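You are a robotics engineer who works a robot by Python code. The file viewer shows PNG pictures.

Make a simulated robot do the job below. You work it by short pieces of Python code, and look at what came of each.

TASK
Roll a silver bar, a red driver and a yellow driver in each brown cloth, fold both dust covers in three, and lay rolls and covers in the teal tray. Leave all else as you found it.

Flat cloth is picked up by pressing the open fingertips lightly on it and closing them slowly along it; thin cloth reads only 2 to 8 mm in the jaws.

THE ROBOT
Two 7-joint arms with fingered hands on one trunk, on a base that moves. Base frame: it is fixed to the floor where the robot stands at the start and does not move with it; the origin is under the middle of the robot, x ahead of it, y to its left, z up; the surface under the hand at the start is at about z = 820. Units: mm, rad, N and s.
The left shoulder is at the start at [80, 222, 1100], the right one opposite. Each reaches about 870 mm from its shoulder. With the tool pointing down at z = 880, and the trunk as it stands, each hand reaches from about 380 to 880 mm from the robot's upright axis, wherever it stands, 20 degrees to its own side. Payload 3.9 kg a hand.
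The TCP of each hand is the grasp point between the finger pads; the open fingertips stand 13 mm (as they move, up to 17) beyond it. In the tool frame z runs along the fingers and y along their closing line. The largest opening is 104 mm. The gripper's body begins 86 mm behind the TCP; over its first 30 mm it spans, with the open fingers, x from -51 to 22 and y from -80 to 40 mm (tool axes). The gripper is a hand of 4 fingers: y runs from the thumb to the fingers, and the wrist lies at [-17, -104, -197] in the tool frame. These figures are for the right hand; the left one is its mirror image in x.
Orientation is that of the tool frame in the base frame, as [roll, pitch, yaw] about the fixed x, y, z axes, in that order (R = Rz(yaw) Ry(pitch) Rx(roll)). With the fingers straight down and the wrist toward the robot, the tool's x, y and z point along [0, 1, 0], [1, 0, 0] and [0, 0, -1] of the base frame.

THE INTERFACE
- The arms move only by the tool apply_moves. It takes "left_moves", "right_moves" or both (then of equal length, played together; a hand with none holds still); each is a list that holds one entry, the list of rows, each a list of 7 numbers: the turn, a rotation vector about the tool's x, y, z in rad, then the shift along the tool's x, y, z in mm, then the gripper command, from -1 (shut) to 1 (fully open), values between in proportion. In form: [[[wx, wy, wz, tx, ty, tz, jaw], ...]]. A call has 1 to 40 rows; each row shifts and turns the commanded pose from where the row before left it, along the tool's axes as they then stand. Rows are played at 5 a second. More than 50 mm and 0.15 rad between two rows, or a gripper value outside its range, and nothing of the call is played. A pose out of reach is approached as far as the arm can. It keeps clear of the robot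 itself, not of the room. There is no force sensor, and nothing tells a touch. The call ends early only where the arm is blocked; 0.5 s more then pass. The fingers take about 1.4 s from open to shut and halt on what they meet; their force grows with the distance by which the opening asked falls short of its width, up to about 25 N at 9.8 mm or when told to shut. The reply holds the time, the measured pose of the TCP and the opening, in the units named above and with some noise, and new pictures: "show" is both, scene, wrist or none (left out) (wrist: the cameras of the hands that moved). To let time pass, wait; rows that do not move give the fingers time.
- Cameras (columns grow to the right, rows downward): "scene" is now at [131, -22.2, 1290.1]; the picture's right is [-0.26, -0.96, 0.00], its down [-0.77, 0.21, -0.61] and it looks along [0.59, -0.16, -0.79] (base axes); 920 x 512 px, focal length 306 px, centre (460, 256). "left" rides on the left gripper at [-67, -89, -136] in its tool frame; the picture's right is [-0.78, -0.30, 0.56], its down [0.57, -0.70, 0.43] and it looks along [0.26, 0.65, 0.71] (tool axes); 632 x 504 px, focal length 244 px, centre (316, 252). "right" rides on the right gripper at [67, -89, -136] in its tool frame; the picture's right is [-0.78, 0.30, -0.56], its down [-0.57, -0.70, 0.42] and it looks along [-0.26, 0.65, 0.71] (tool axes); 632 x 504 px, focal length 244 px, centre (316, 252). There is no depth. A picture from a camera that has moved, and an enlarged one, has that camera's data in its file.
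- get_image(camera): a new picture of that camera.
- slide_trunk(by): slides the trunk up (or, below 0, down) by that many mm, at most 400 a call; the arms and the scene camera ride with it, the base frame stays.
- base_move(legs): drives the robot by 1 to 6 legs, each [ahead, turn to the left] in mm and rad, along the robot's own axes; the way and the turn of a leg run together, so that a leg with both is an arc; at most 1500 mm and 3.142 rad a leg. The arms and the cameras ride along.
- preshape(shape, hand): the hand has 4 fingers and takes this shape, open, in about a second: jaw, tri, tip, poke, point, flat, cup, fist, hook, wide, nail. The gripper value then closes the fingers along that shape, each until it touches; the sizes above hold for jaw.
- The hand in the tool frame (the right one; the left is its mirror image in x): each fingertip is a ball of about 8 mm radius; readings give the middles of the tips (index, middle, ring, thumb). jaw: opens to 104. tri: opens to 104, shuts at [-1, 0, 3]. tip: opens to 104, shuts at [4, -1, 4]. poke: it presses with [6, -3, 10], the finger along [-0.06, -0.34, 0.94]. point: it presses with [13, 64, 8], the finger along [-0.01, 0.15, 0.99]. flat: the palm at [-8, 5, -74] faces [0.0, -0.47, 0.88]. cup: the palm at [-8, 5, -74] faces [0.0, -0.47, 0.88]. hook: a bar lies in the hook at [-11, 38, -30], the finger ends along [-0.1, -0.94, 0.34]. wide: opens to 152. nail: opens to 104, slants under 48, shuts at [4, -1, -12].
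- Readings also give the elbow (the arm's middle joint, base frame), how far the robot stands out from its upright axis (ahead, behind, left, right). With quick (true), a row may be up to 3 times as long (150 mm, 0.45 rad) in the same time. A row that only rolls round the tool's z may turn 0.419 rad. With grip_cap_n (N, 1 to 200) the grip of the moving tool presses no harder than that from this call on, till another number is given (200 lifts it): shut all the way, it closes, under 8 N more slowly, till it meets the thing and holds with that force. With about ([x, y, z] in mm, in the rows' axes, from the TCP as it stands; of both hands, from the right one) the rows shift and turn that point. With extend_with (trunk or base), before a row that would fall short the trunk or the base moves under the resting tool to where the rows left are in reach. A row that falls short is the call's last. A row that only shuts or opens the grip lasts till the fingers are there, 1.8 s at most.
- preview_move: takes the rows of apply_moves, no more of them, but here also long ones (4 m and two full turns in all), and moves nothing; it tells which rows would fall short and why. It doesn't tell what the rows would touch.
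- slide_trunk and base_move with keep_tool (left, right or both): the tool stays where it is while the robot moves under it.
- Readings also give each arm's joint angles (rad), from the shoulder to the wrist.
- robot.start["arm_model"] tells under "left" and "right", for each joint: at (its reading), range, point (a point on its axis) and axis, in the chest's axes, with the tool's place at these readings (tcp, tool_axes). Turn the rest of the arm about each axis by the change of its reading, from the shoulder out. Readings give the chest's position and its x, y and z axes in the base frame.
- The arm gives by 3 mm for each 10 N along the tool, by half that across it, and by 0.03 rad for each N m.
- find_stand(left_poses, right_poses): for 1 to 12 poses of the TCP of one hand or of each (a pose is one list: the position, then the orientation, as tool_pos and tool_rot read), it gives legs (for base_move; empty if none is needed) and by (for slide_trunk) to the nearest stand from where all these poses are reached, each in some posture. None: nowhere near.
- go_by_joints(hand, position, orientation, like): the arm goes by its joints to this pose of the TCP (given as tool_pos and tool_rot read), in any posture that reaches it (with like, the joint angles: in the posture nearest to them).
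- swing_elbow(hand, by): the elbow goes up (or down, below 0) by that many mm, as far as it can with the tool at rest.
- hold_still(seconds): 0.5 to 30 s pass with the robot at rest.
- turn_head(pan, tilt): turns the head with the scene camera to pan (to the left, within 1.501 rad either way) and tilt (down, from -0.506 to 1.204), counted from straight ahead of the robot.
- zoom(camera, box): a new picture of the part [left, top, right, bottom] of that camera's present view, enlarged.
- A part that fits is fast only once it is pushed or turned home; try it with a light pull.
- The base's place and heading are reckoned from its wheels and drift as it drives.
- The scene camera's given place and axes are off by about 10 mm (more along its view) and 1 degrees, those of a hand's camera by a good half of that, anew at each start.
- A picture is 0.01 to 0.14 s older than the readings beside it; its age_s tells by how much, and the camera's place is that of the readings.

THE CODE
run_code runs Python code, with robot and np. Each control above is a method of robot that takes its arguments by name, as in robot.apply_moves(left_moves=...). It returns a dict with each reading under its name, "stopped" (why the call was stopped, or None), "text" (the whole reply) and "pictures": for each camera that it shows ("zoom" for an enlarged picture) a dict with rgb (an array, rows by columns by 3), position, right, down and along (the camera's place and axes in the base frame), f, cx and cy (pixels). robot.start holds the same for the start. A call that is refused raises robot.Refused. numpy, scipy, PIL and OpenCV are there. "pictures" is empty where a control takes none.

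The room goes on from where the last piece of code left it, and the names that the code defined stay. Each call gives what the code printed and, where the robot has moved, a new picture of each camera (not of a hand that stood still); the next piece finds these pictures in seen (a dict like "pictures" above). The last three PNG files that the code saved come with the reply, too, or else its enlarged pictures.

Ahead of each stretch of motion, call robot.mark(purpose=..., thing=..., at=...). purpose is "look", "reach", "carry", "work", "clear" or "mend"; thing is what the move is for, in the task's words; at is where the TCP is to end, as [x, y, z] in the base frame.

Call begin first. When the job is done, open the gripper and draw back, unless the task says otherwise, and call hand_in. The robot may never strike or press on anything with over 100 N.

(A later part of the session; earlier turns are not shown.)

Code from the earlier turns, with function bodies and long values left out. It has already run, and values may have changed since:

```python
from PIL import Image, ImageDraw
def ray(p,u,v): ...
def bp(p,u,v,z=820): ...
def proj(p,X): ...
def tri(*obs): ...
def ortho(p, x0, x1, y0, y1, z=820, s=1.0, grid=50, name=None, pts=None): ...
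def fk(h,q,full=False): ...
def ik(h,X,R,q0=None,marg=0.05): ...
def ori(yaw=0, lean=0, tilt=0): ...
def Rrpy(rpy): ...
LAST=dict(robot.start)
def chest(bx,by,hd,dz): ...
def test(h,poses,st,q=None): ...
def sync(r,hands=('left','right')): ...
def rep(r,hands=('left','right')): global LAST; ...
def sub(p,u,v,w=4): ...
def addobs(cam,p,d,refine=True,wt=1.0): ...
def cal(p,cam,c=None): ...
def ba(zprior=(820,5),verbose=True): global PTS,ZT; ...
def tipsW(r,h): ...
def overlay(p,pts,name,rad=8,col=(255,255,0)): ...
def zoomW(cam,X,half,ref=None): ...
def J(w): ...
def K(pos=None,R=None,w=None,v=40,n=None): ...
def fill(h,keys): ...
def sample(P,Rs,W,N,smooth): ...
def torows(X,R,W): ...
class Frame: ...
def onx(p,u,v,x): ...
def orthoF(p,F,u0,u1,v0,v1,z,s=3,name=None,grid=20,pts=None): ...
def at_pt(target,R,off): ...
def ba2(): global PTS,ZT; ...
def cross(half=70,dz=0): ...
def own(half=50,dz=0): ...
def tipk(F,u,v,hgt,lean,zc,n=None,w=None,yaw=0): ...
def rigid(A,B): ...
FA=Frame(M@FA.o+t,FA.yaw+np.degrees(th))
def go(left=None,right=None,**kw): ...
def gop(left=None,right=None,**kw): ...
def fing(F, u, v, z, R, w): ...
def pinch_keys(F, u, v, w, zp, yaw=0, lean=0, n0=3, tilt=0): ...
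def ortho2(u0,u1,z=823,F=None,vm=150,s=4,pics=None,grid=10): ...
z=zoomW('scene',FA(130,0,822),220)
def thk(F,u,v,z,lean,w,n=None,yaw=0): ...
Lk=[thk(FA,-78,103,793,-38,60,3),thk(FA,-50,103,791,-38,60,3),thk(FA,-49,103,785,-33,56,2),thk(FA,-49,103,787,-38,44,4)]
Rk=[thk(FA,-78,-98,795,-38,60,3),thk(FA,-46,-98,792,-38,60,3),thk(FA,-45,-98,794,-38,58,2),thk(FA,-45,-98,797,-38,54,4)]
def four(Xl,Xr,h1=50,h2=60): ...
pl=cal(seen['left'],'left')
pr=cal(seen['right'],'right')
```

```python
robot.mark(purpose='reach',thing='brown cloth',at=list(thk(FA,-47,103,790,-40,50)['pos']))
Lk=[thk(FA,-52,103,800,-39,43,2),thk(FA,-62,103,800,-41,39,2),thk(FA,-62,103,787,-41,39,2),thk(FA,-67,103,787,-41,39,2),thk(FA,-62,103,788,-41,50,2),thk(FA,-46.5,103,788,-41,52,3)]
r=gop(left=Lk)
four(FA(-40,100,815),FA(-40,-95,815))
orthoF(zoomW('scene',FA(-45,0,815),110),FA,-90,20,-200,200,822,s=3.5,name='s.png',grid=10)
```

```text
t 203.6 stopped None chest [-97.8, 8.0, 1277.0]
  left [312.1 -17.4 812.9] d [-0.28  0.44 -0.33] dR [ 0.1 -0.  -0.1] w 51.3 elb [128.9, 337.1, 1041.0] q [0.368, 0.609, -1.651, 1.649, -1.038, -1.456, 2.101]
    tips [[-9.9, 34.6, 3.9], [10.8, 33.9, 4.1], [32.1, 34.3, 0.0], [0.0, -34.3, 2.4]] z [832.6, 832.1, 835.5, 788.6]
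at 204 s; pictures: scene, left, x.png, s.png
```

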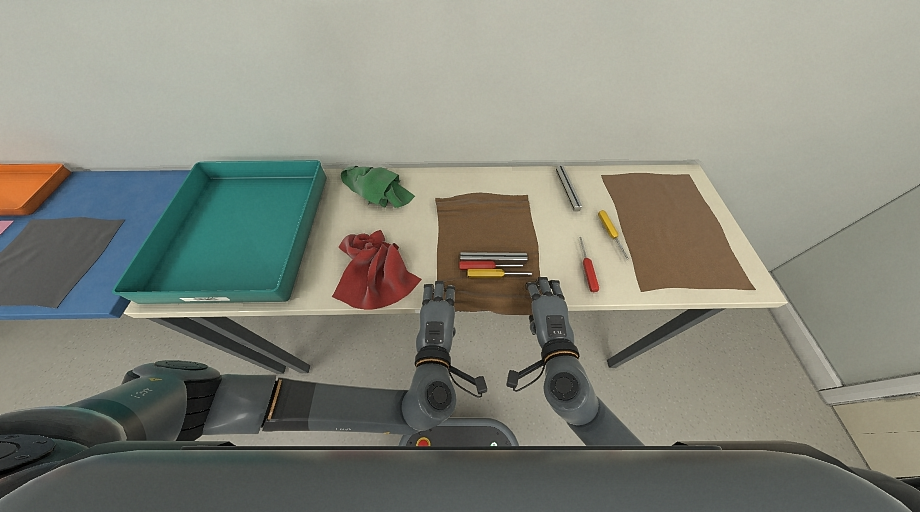

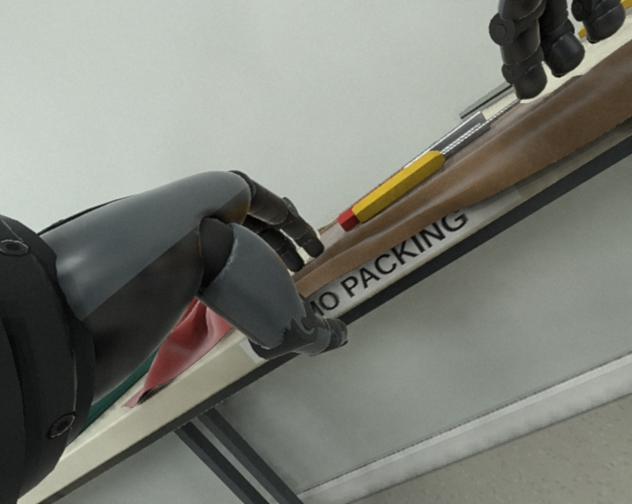

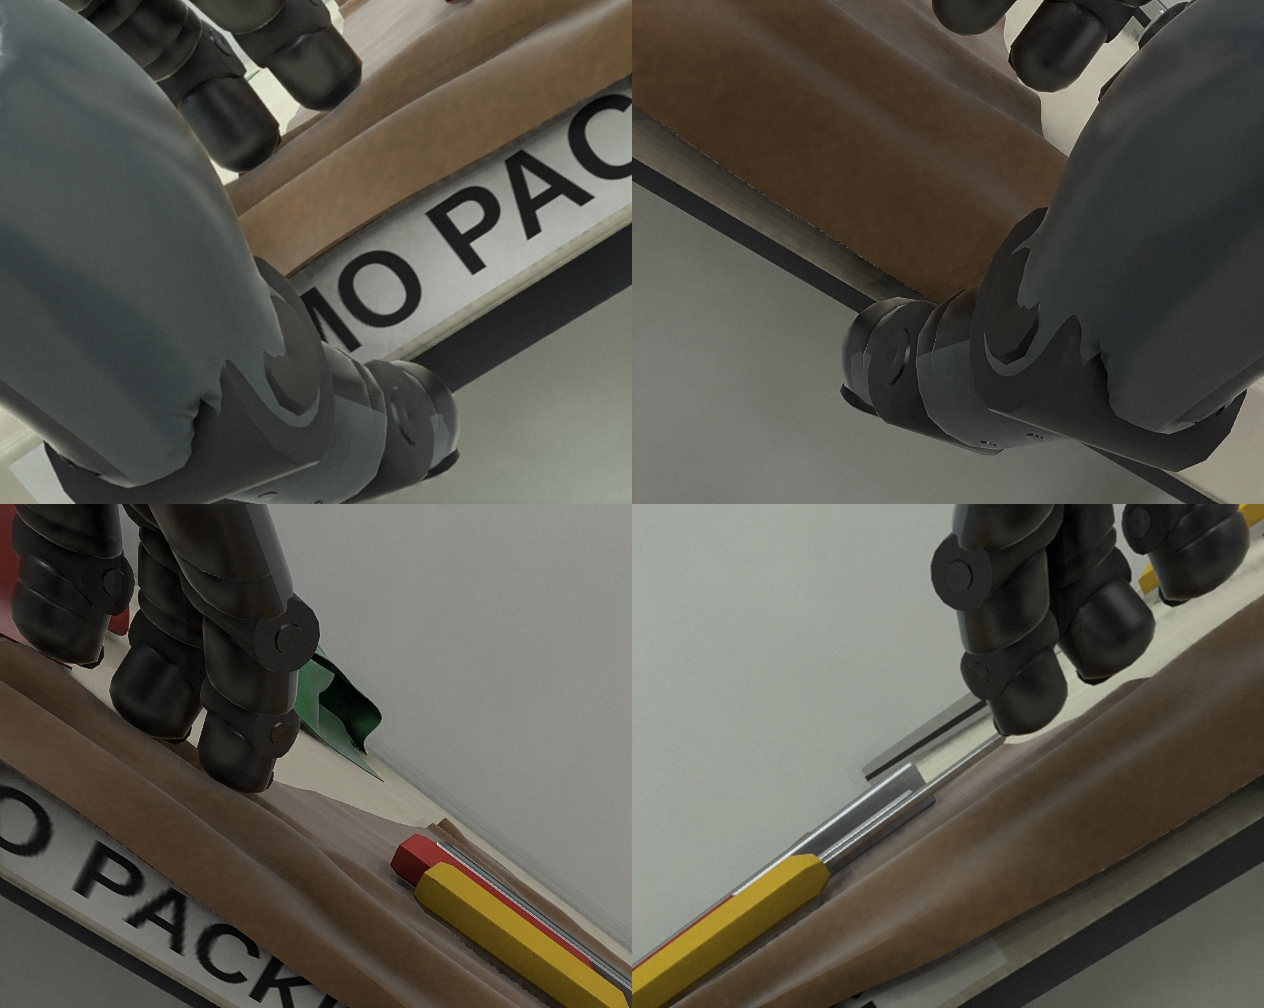

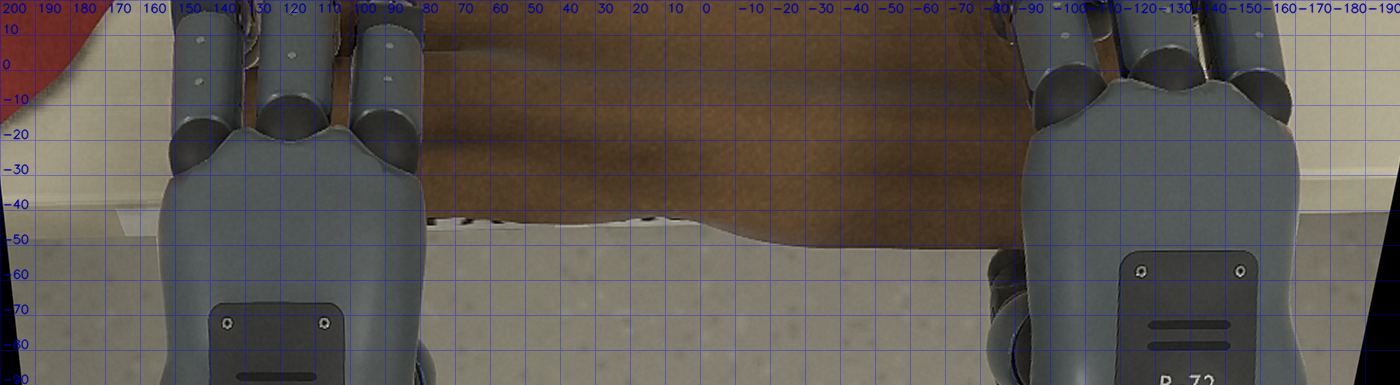

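```python
def fgk(F,u,v,z,lean,w,n=None,yaw=0):
    R=F.R(yaw,lean);return K(F(u,v,z)-R@np.array([0,w/2+8,4]),R,w,n=n)
robot.mark(purpose='mend',thing='brown cloth',at=list(thk(FA,-47,103,790,-41,60)['pos']))
Lk=[fgk(FA,-16,103,836,-41,46,2),fgk(FA,-17,103,823.5,-41,46,2),fgk(FA,-32,103,823.5,-41,46,3),fgk(FA,-33,103,841,-41,60,3),thk(FA,-47,103,790,-41,60,4)]
r=gop(left=Lk,smooth=False)
four(FA(-40,100,815),FA(-40,-95,815))
orthoF(zoomW('scene',FA(-45,0,815),110),FA,-90,20,-200,200,822,s=3.5,name='s.png',grid=10)
```

```text
t 206.8 stopped None chest [-97.5, 7.9, 1277.2]
  left [314.6 -17.3 817.3] d [-0.27  0.89 -0.55] dR [ 0.1  0.1 -0.1] w 58.7 elb [127.9, 338.9, 1042.0] q [0.363, 0.616, -1.635, 1.662, -1.042, -1.447, 2.087]
    tips [[-10.1, 36.8, 4.0], [10.8, 38.2, 3.0], [32.6, 38.9, 0.1], [-0.3, -38.2, 2.3]] z [838.4, 840.0, 842.7, 790.6]
at 207 s; pictures: scene, left, x.png, s.png
```

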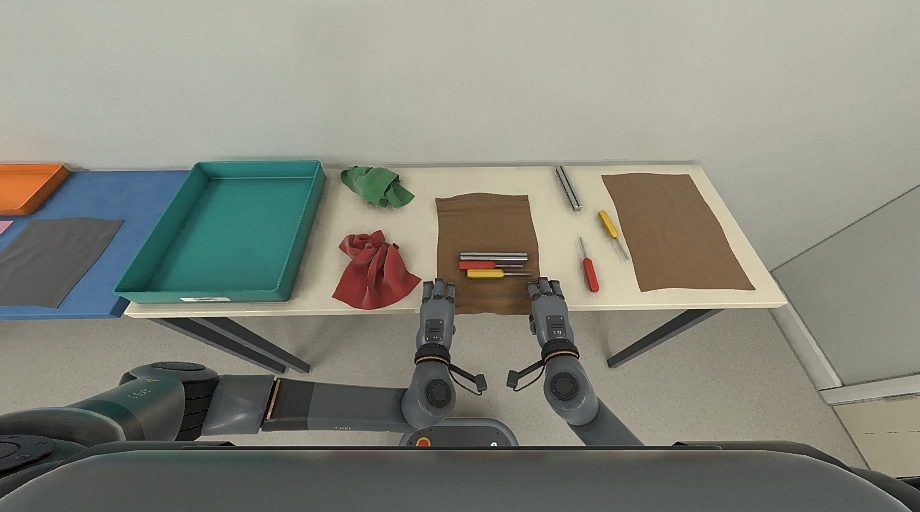

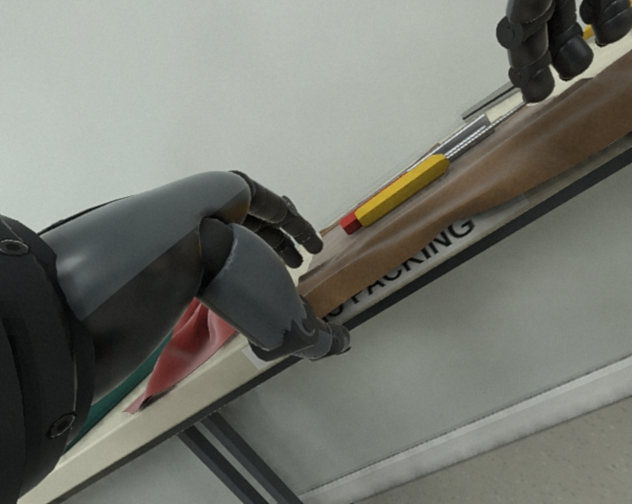

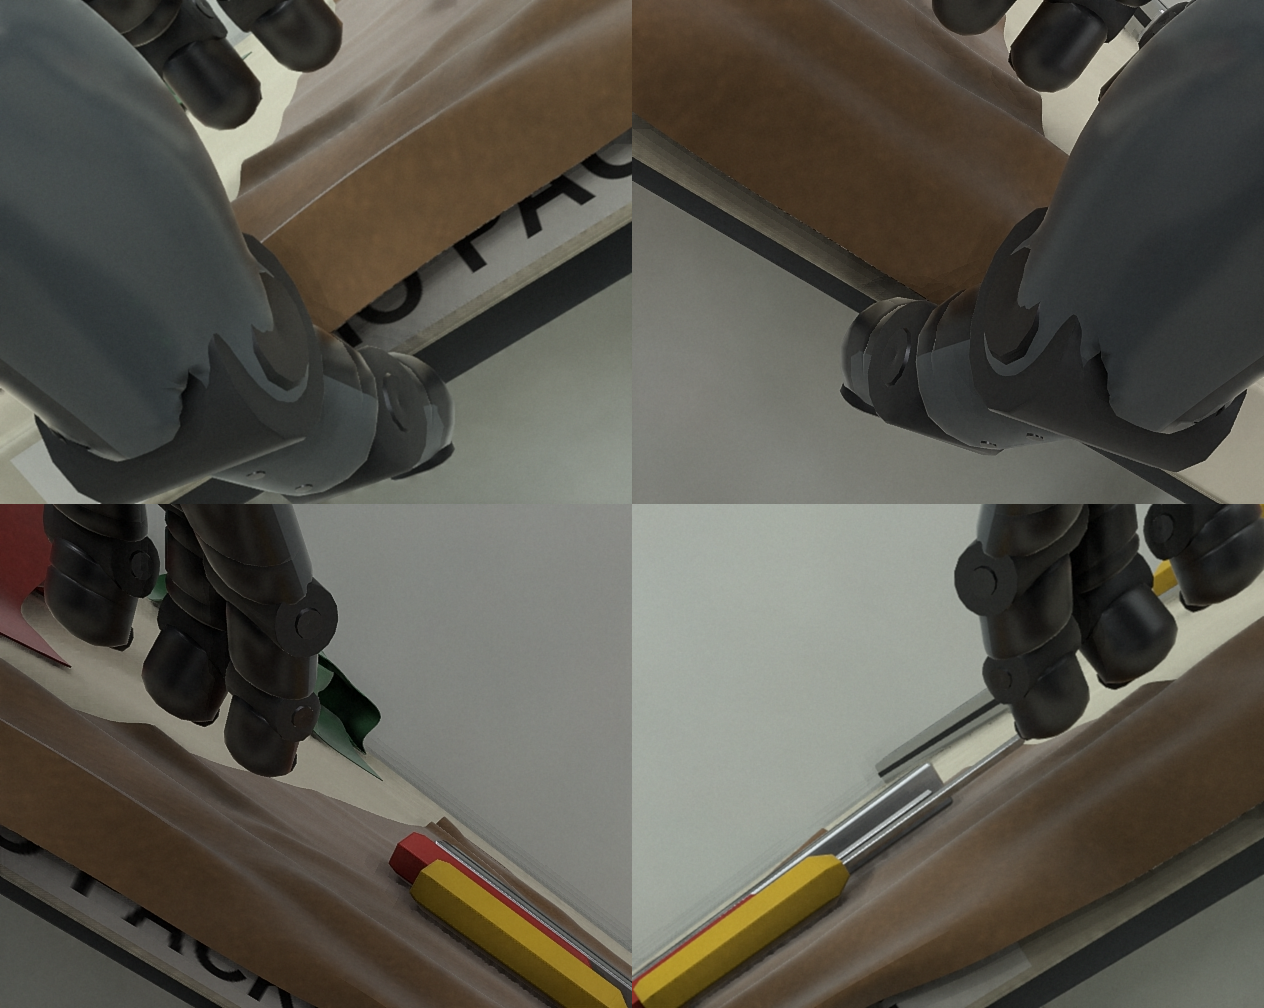

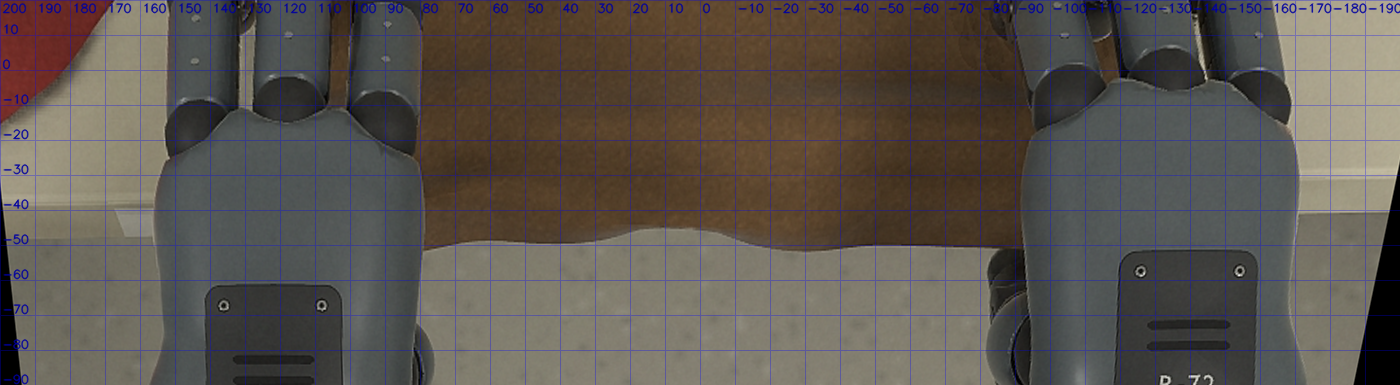

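```python
robot.mark(purpose='reach',thing='brown cloth',at=list(thk(FA,-42,103,824,-28,26)['pos']))
Lk=[thk(FA,-46.5,103,812,-36,42,4),thk(FA,-42,103,824,-28,26,3)]
Rk=[thk(FA,-43,-98,817,-34,40,4),thk(FA,-38,-98,829,-28,26,3)]
r=gop(left=Lk,right=Rk)
four(FA(-36,100,832),FA(-36,-95,832))
```

```text
t 208.7 stopped None chest [-97.7, 7.8, 1277.1]
  left [309.4 -17.2 836.2] d [-1.07  0.36 -0.78] dR [ 0.3 -0.1 -0.1] w 28.5 elb [135.0, 356.0, 1055.0] q [0.379, 0.689, -1.58, 1.895, -0.784, -1.405, 1.892]
    tips [[-9.5, 21.7, 4.4], [10.8, 21.0, 4.6], [31.0, 21.5, 0.4], [0.0, -22.4, 2.9]] z [842.5, 842.1, 846.1, 823.1]
  right [ 286.  -216.1  842.7] d [0.13 0.99 0.72] dR [ 0.2 -0.   0.2] w 26.5 elb [-223.9, -287.2, 1042.1] q [-0.599, 0.398, -0.518, 1.979, -1.124, -0.443, 1.351]
    tips [[7.7, 19.1, 2.9], [-11.2, 21.9, 2.9], [-31.1, 18.6, 1.1], [-0.1, -17.9, 2.5]] z [849.1, 850.4, 850.4, 832.1]
at 209 s; pictures: scene, right, left, x.png
```

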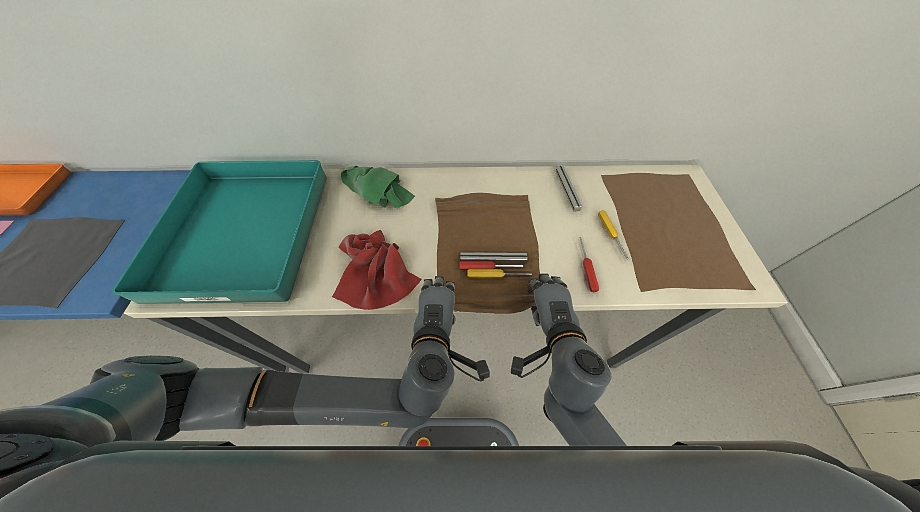

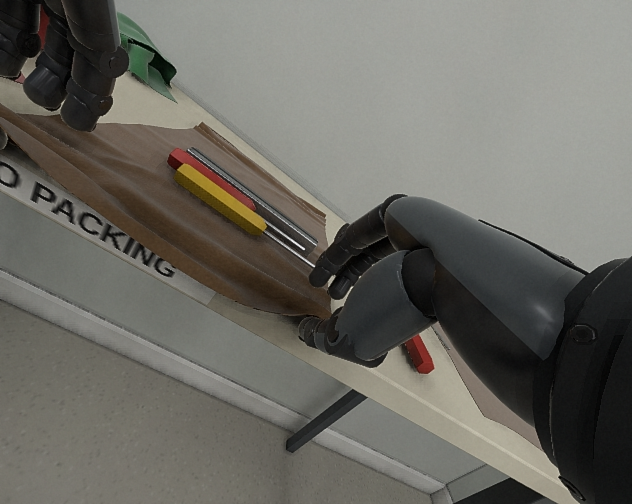

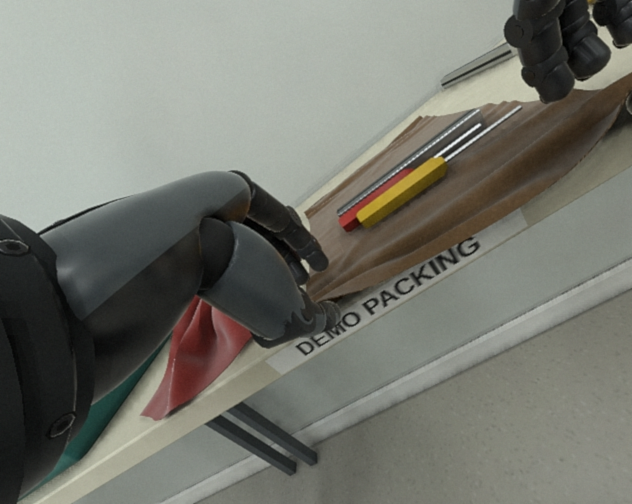

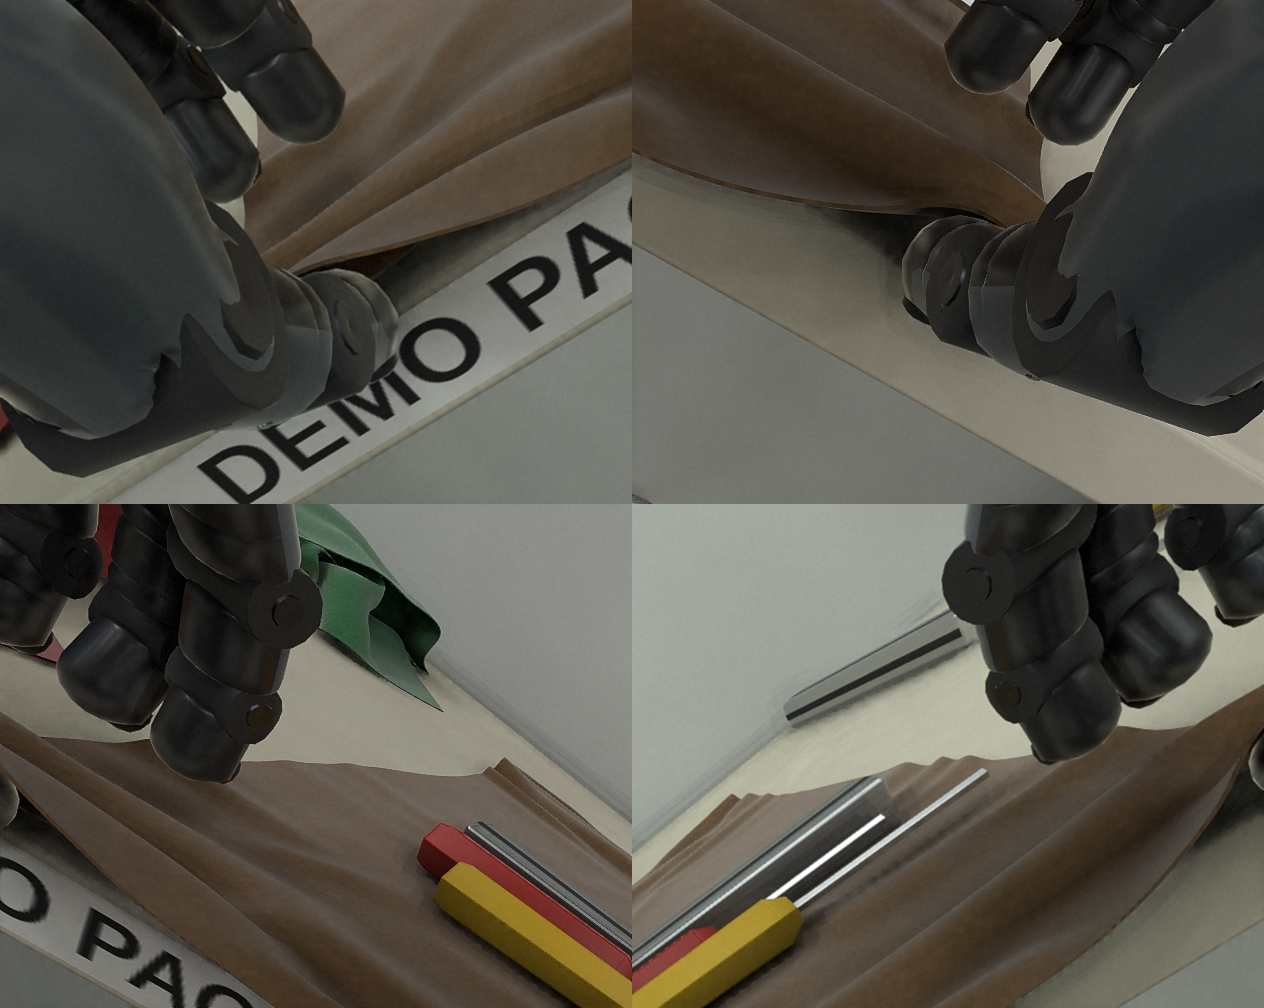

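```python
Lk=[thk(FA,-38,103,828,-26,12,3),thk(FA,-37,103,829,-24,2,3),K(w=0,n=1)]
Rk=[thk(FA,-35,-98,834,-26,12,3),thk(FA,-34,-98,835,-24,2,3),K(w=0,n=1)]
r=gop(left=Lk,right=Rk,grip_cap_n=15,quiet=True)
robot.mark(purpose='work',thing='brown cloth',at=list(FA(-10,102,868)))
r=gop(left=[K(FA(-10,102,868),FA.R(0,-12),n=4)],right=[K(FA(-8,-98,873),FA.R(0,-12),n=4)])
four(FA(-10,100,862),FA(-8,-95,865),45,70)
```

```text
t 213.3 stopped None chest [-97.6, 7.9, 1276.7]
  left [323.6 -20.2 867.5] d [-0.57  0.34 -0.5 ] dR [ 0.3 -0.  -0.1] w 0.0 elb [156.1, 360.0, 1070.1] q [0.443, 0.726, -1.431, 2.096, -0.344, -1.422, 1.641]
    tips [[-6.6, 3.6, 4.1], [10.7, 1.9, 5.3], [28.9, 1.0, 1.6], [-0.1, -9.8, 3.4]] z [864.2, 862.8, 866.3, 862.1]
  right [ 298.4 -217.1  874.5] d [0.67 1.69 1.5 ] dR [ 0.2 -0.3 -0.3] w 0.0 elb [-165.1, -345.9, 1033.9] q [-0.367, 0.565, -0.632, 2.22, -0.419, -0.96, 0.911]
    tips [[7.7, 0.8, 3.8], [-11.4, 2.6, 4.2], [-28.8, -0.5, 0.3], [-0.8, -9.1, 3.5]] z [871.0, 870.9, 874.0, 869.1]
at 214 s; pictures: scene, right, left, x.png
```

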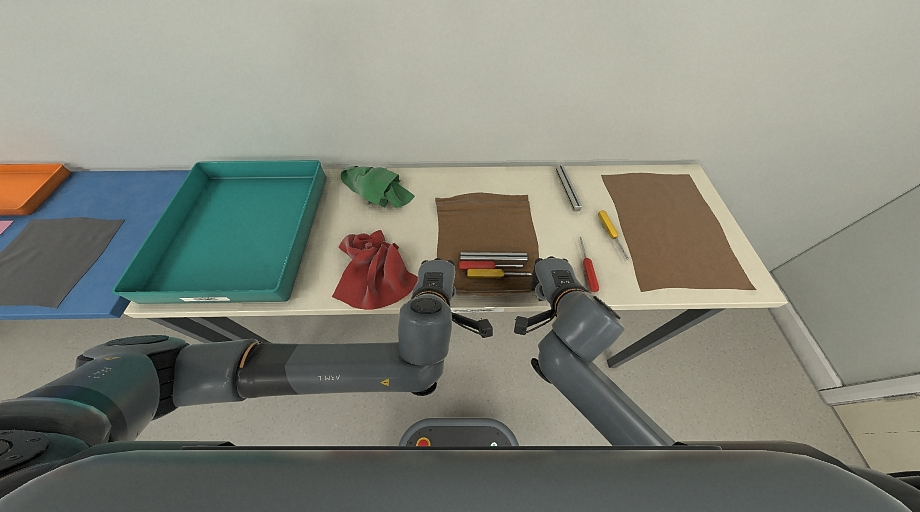

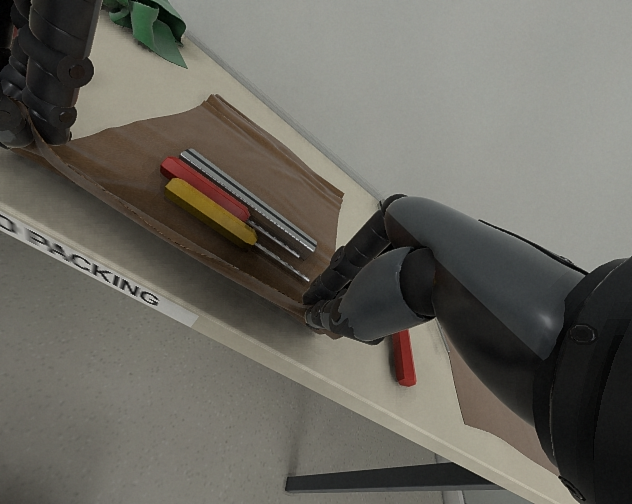

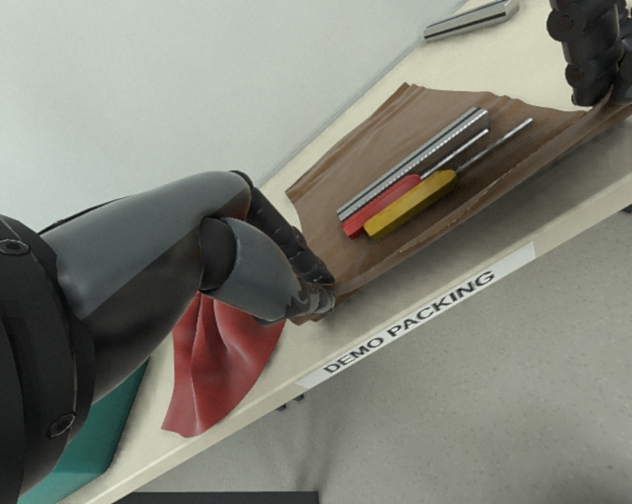

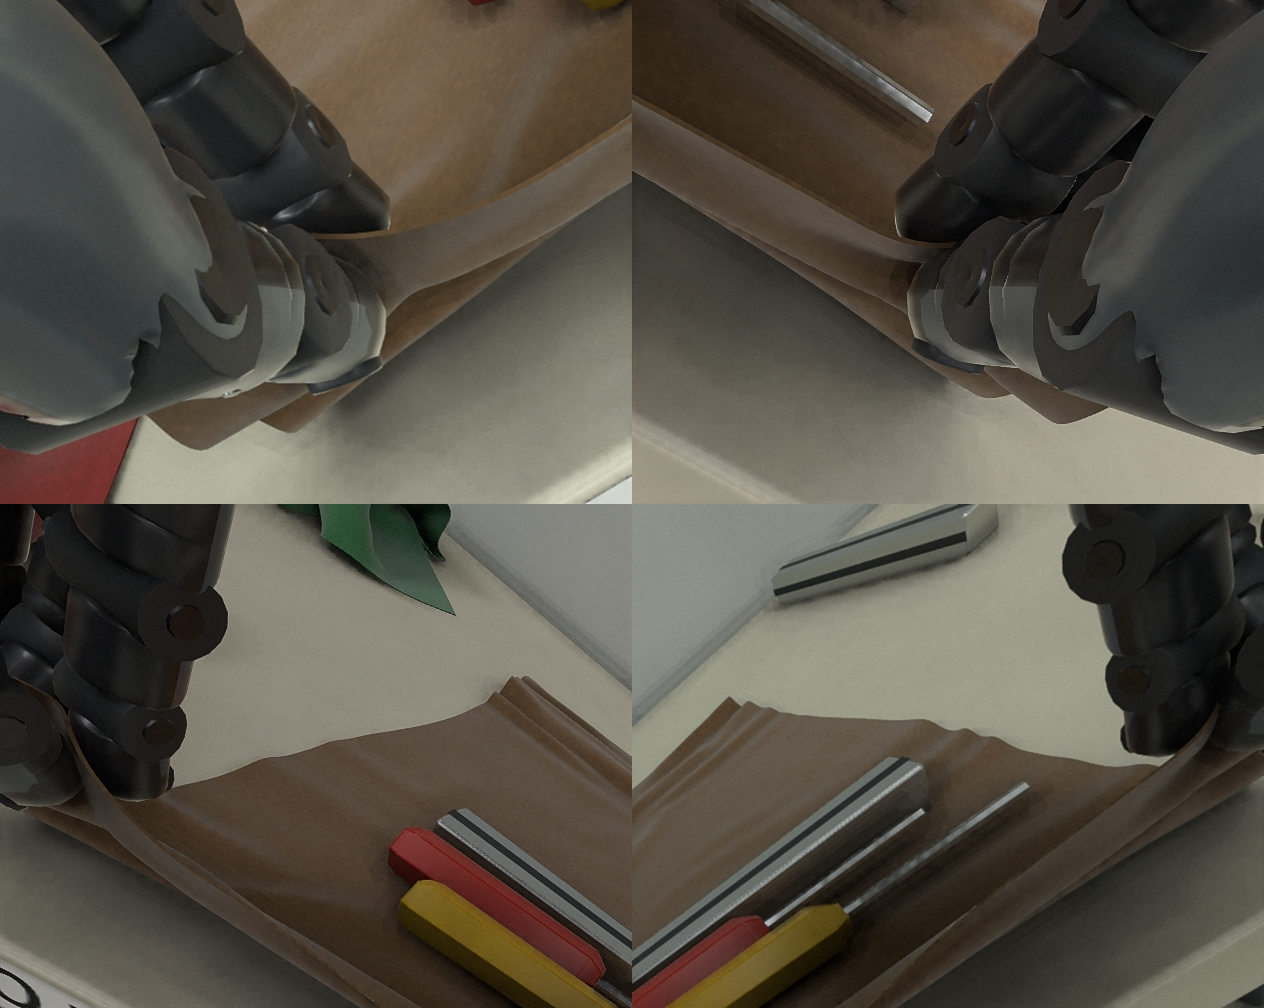

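```python
robot.mark(purpose='work',thing='brown cloth',at=list(FA(106,101,857)))
r=gop(left=[K(FA(25,102,898),FA.R(0,5),n=3),K(FA(72,101,890),FA.R(0,24),n=3),K(FA(106,101,858),FA.R(0,40),n=4)],
      right=[K(FA(26,-99,902),FA.R(0,5),n=3),K(FA(72,-100,894),FA.R(0,24),n=3),K(FA(105,-100,862),FA.R(0,40),n=4)])
cross(100,-15)
z=zoomW('scene',FA(100,0,822),150)
orthoF(z,FA,0,220,-170,170,843,s=3,name='s.png')
```

```text
t 216.3 stopped None chest [-96.8, 7.7, 1277.1]
  left [438.6 -38.  857.2] d [-0.25  0.01 -0.8 ] dR [ 0.1  0.4 -0. ] w 0.0 elb [255.0, 233.0, 1115.9] q [0.866, 0.387, -1.007, 1.312, 0.979, -1.545, 0.944]
    tips [[-6.6, 3.6, 4.1], [10.7, 1.9, 5.3], [28.9, 1.0, 1.6], [-0.1, -9.8, 3.4]] z [851.7, 851.9, 855.3, 861.0]
  right [ 410.4 -235.8  863.2] d [1.1  1.03 1.2 ] dR [ 0.3  0.2 -0.1] w 0.0 elb [109.0, -320.0, 1056.0] q [0.538, 0.36, -0.473, 1.414, 0.597, -1.768, 0.546]
    tips [[7.7, 0.8, 3.8], [-11.2, 3.3, 5.3], [-28.8, -0.5, 0.3], [-1.9, -7.8, 3.0]] z [859.8, 857.0, 863.2, 865.9]
at 220 s; pictures: scene, right, left, x.png, s.png
```

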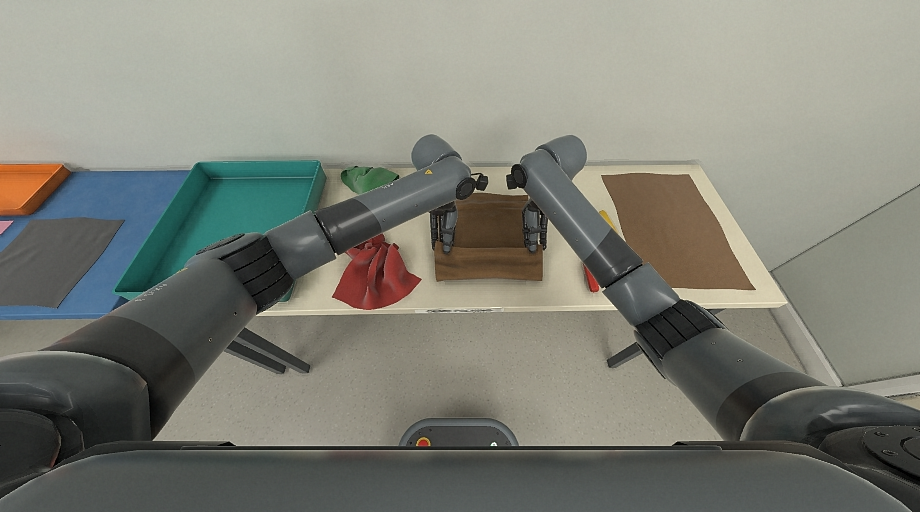

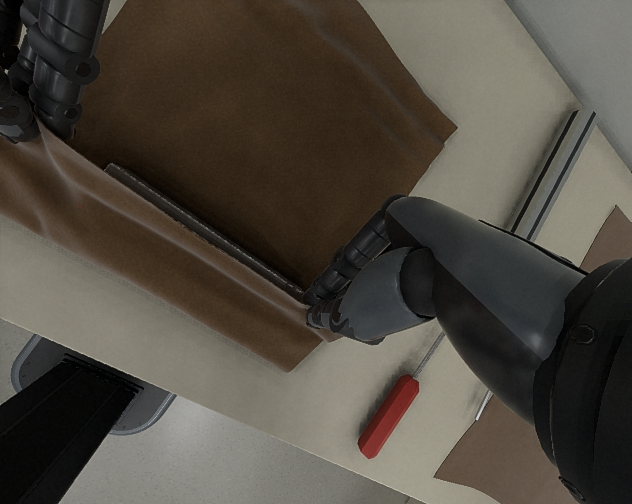

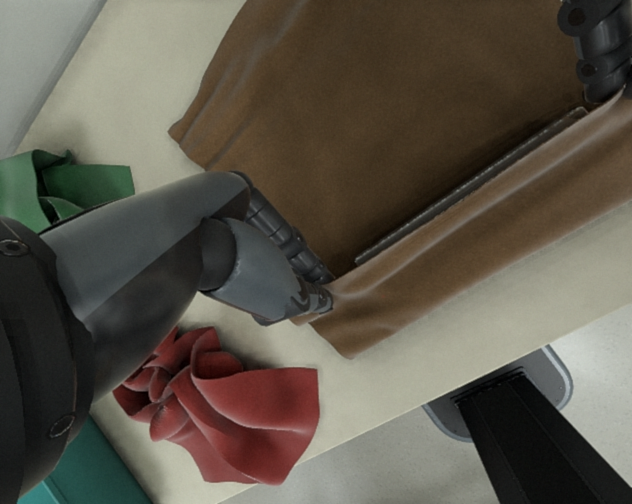

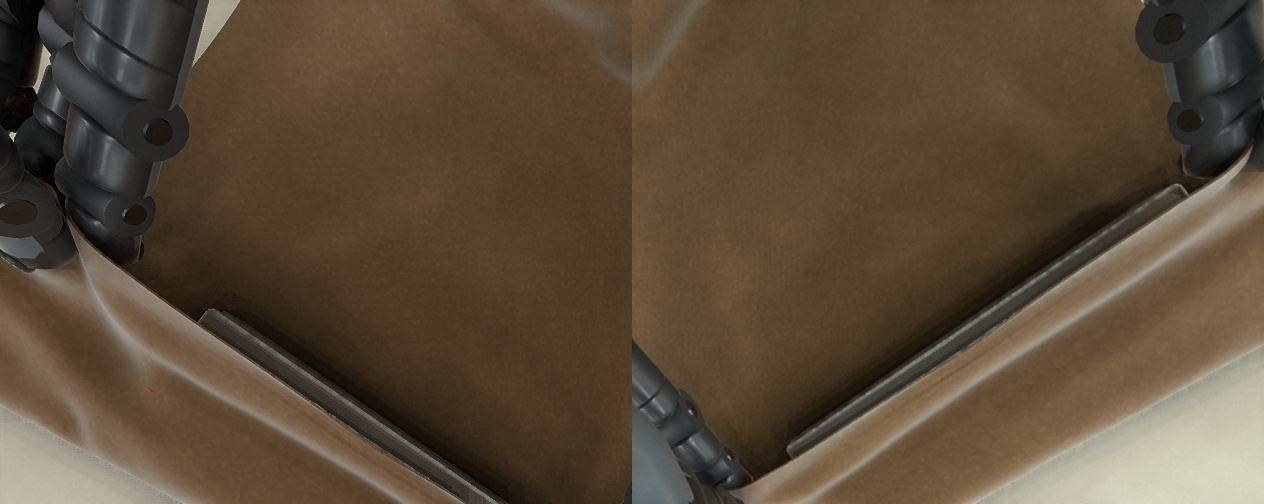

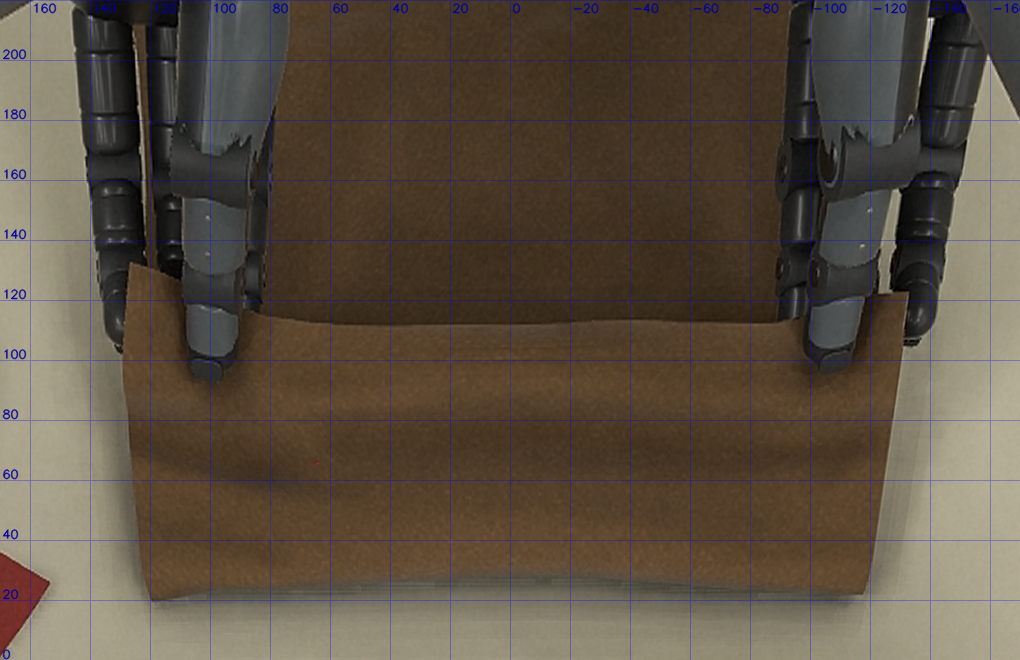

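```python
robot.mark(purpose='work',thing='brown cloth',at=list(FA(119,101,851)))
r=gop(left=[K(FA(119,101,851),FA.R(0,42),n=3)],right=[K(FA(119,-100,858),FA.R(0,42),n=3)],quiet=True)
robot.mark(purpose='clear',thing='brown cloth',at=list(FA(150,101,885)))
r=gop(left=[K(FA(122,101,854),w=14,n=2),K(FA(146,102,860),FA.R(0,38),20,n=2),K(FA(152,103,890),FA.R(0,25),36,n=2)],
      right=[K(FA(122,-100,861),w=14,n=2),K(FA(146,-101,866),FA.R(0,38),20,n=2),K(FA(152,-103,895),FA.R(0,25),36,n=2)])
a=zoomW('right',FA(110,50,840),75)['rgb'];b=zoomW('left',FA(110,-60,840),75)['rgb']
Image.fromarray(np.hstack([a,b])).save('x.png')
z=zoomW('scene',FA(100,0,822),150)
orthoF(z,FA,0,220,-170,170,843,s=3,name='s.png')
```

```text
t 224.3 stopped None chest [-96.7, 7.9, 1277.5]
  left [484.3 -42.1 889. ] d [-0.37  0.47 -1.  ] dR [ 0.4  0.  -0. ] w 34.3 elb [260.1, 253.0, 1128.0] q [0.885, 0.468, -1.038, 1.445, 0.81, -1.436, 1.033]
    tips [[-9.6, 24.7, 3.1], [11.1, 26.8, 4.1], [32.4, 25.9, 1.3], [-0.1, -27.6, 3.1]] z [875.7, 874.0, 877.0, 897.9]
  right [ 455.9 -246.   896. ] d [0.5  0.48 1.  ] dR [-0.1 -0.1 -0.2] w 35.0 elb [103.9, -330.9, 1058.2] q [0.524, 0.4, -0.464, 1.532, 0.485, -1.623, 0.564]
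    tips [[9.4, 26.2, 4.5], [-11.0, 25.4, 3.6], [-32.4, 25.7, -0.4], [0.0, -27.1, 3.3]] z [880.9, 882.1, 885.6, 904.4]
at 224 s; pictures: scene, right, left, x.png, s.png
```

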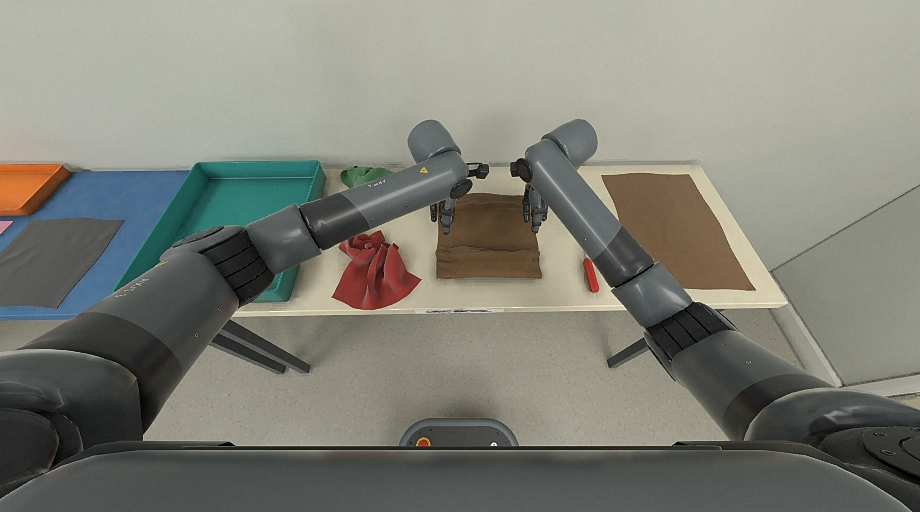

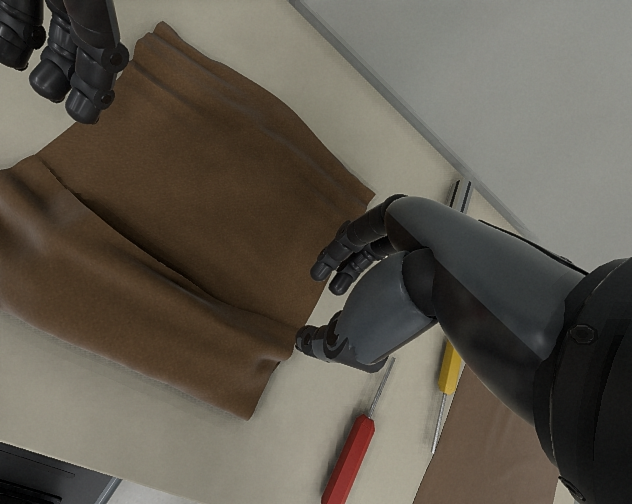

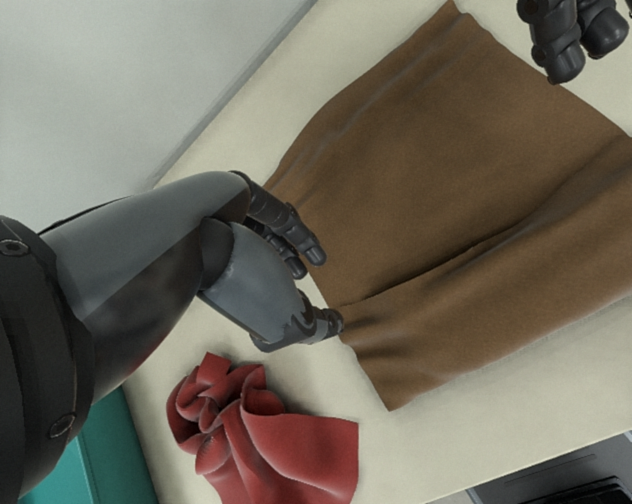

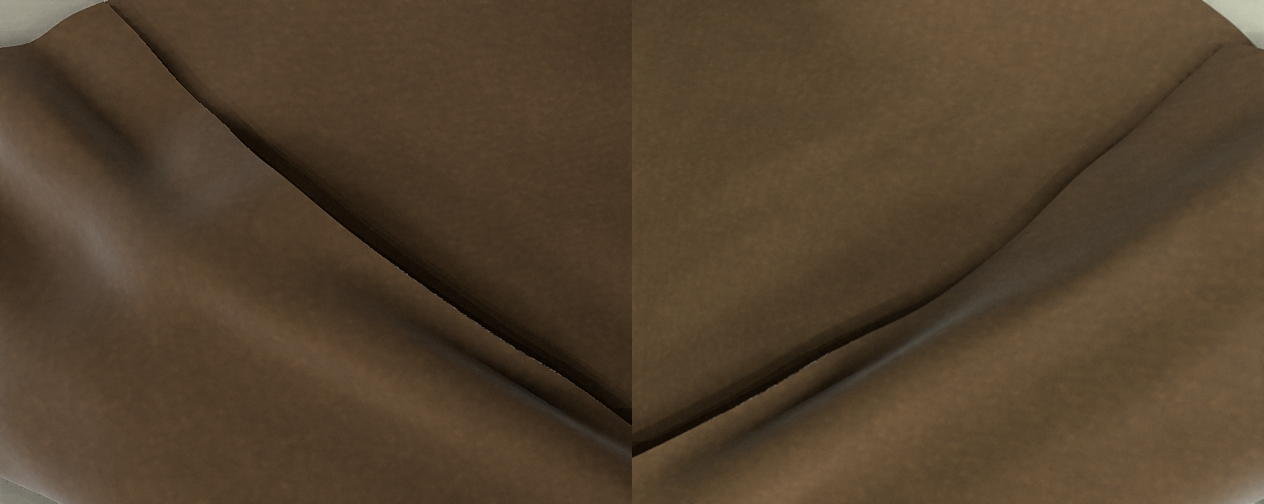

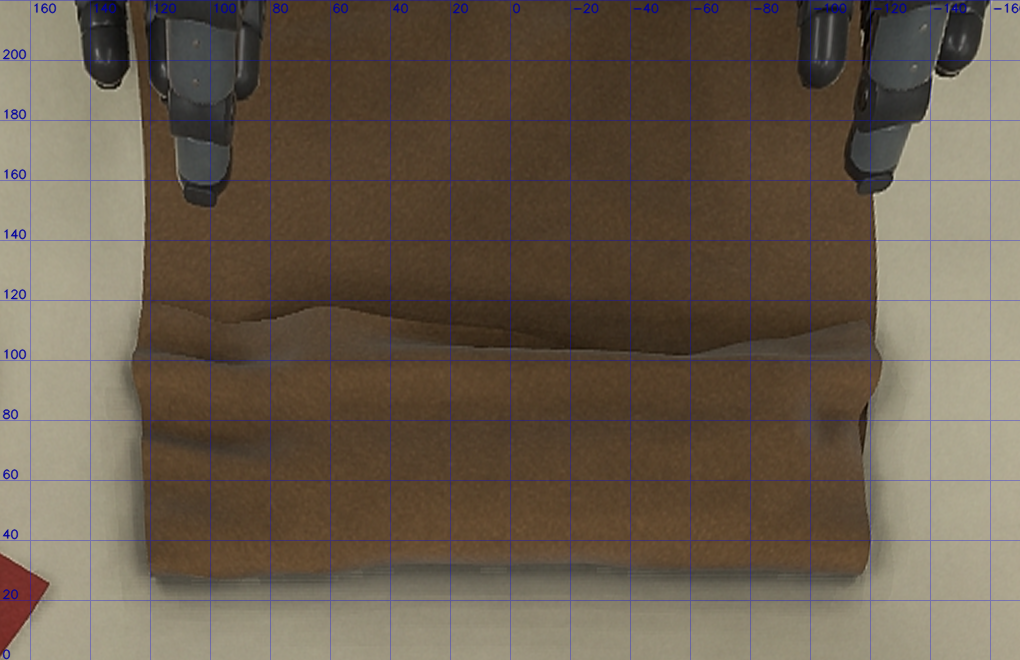

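```python
for h in('left','right'): print(FA.inv(cal(seen[h],h)['position']))
ortho2(10,160,z=830,pics=seen,vm=150,s=4)
```

```text
[ 122.99   40.73 1053.2 ]
[ 129.87  -33.27 1060.58]
at 224 s; pictures: a.png, b.png, o.png
```

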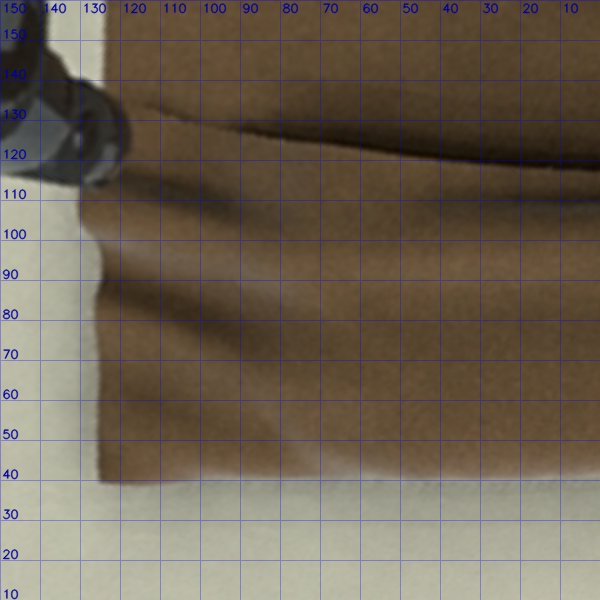

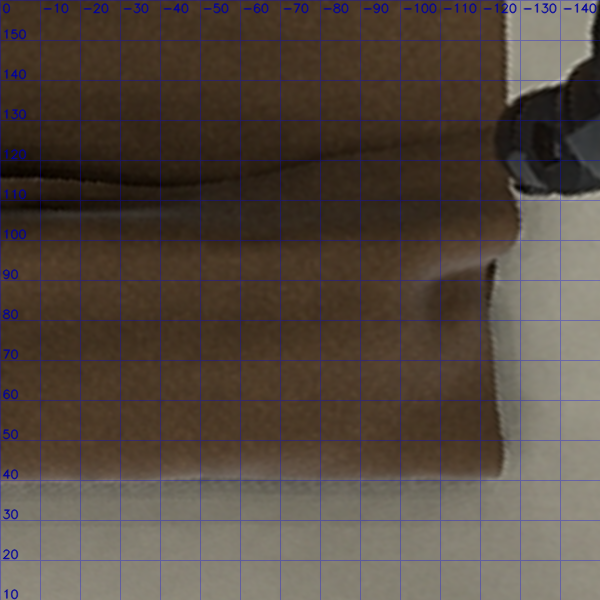

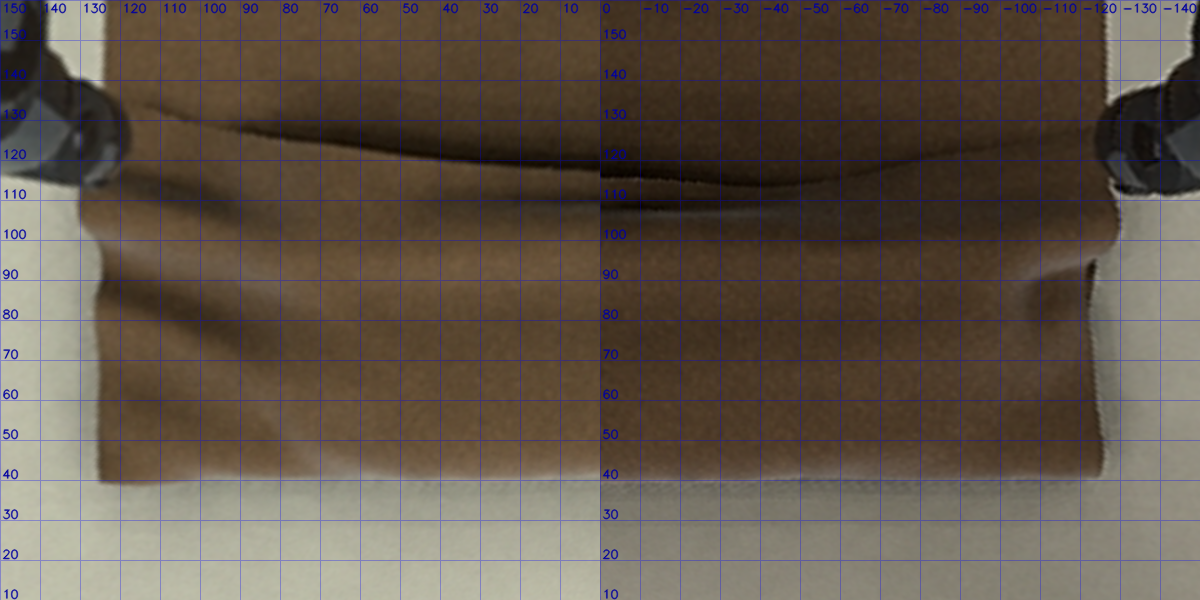

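```python
robot.mark(purpose='work',thing='brown cloth',at=list(fgk(FA,114,52,832,18,60)['pos']))
Lk=[K(FA(110,270,935),FA.R(-15,5),40,n=5)]
Rk=[fgk(FA,140,-40,885,20,50,3),fgk(FA,112,52,860,18,60,3),fgk(FA,115,52,848,18,60,2),fgk(FA,119,52,836,18,60,2),fgk(FA,114,52,832,18,60,2),fgk(FA,121,50,838,17,60,1),fgk(FA,115,40,866,14,60,2),fgk(FA,52,8,866,4,60,3)]
r=gop(left=Lk,right=Rk)
z=zoomW('scene',FA(100,0,822),150)
orthoF(z,FA,0,220,-170,170,843,s=3,name='s.png')
Image.fromarray(zoomW('left',FA(105,40,835),90)['rgb']).save('x.png')
```

```text
t 229.1 stopped None chest [-97.5, 8.1, 1276.5]
  left [465.3 129.4 935.6] d [-1.52  0.69  0.6 ] dR [0.  0.1 0.1] w 38.4 elb [160.1, 441.0, 1166.9] q [0.476, 1.133, -0.84, 2.089, 0.686, -1.051, 0.812]
    tips [[-9.2, 28.5, 3.7], [11.2, 28.0, 3.3], [31.9, 27.9, 1.1], [-0.2, -28.6, 2.5]] z [929.4, 929.8, 932.0, 935.6]
  right [ 335.7 -115.4  873.7] d [0.76 1.65 1.06] dR [ 0.1  0.1 -0.4] w 59.3 elb [-24.1, -327.9, 1007.9] q [0.103, 0.431, -0.864, 2.063, -0.117, -1.456, 0.981]
    tips [[9.7, 36.8, 4.3], [-10.9, 37.9, 3.3], [-32.4, 38.1, 0.0], [0.2, -38.3, 3.2]] z [866.8, 867.6, 870.9, 873.3]
at 229 s; pictures: scene, right, left, s.png, x.png
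```

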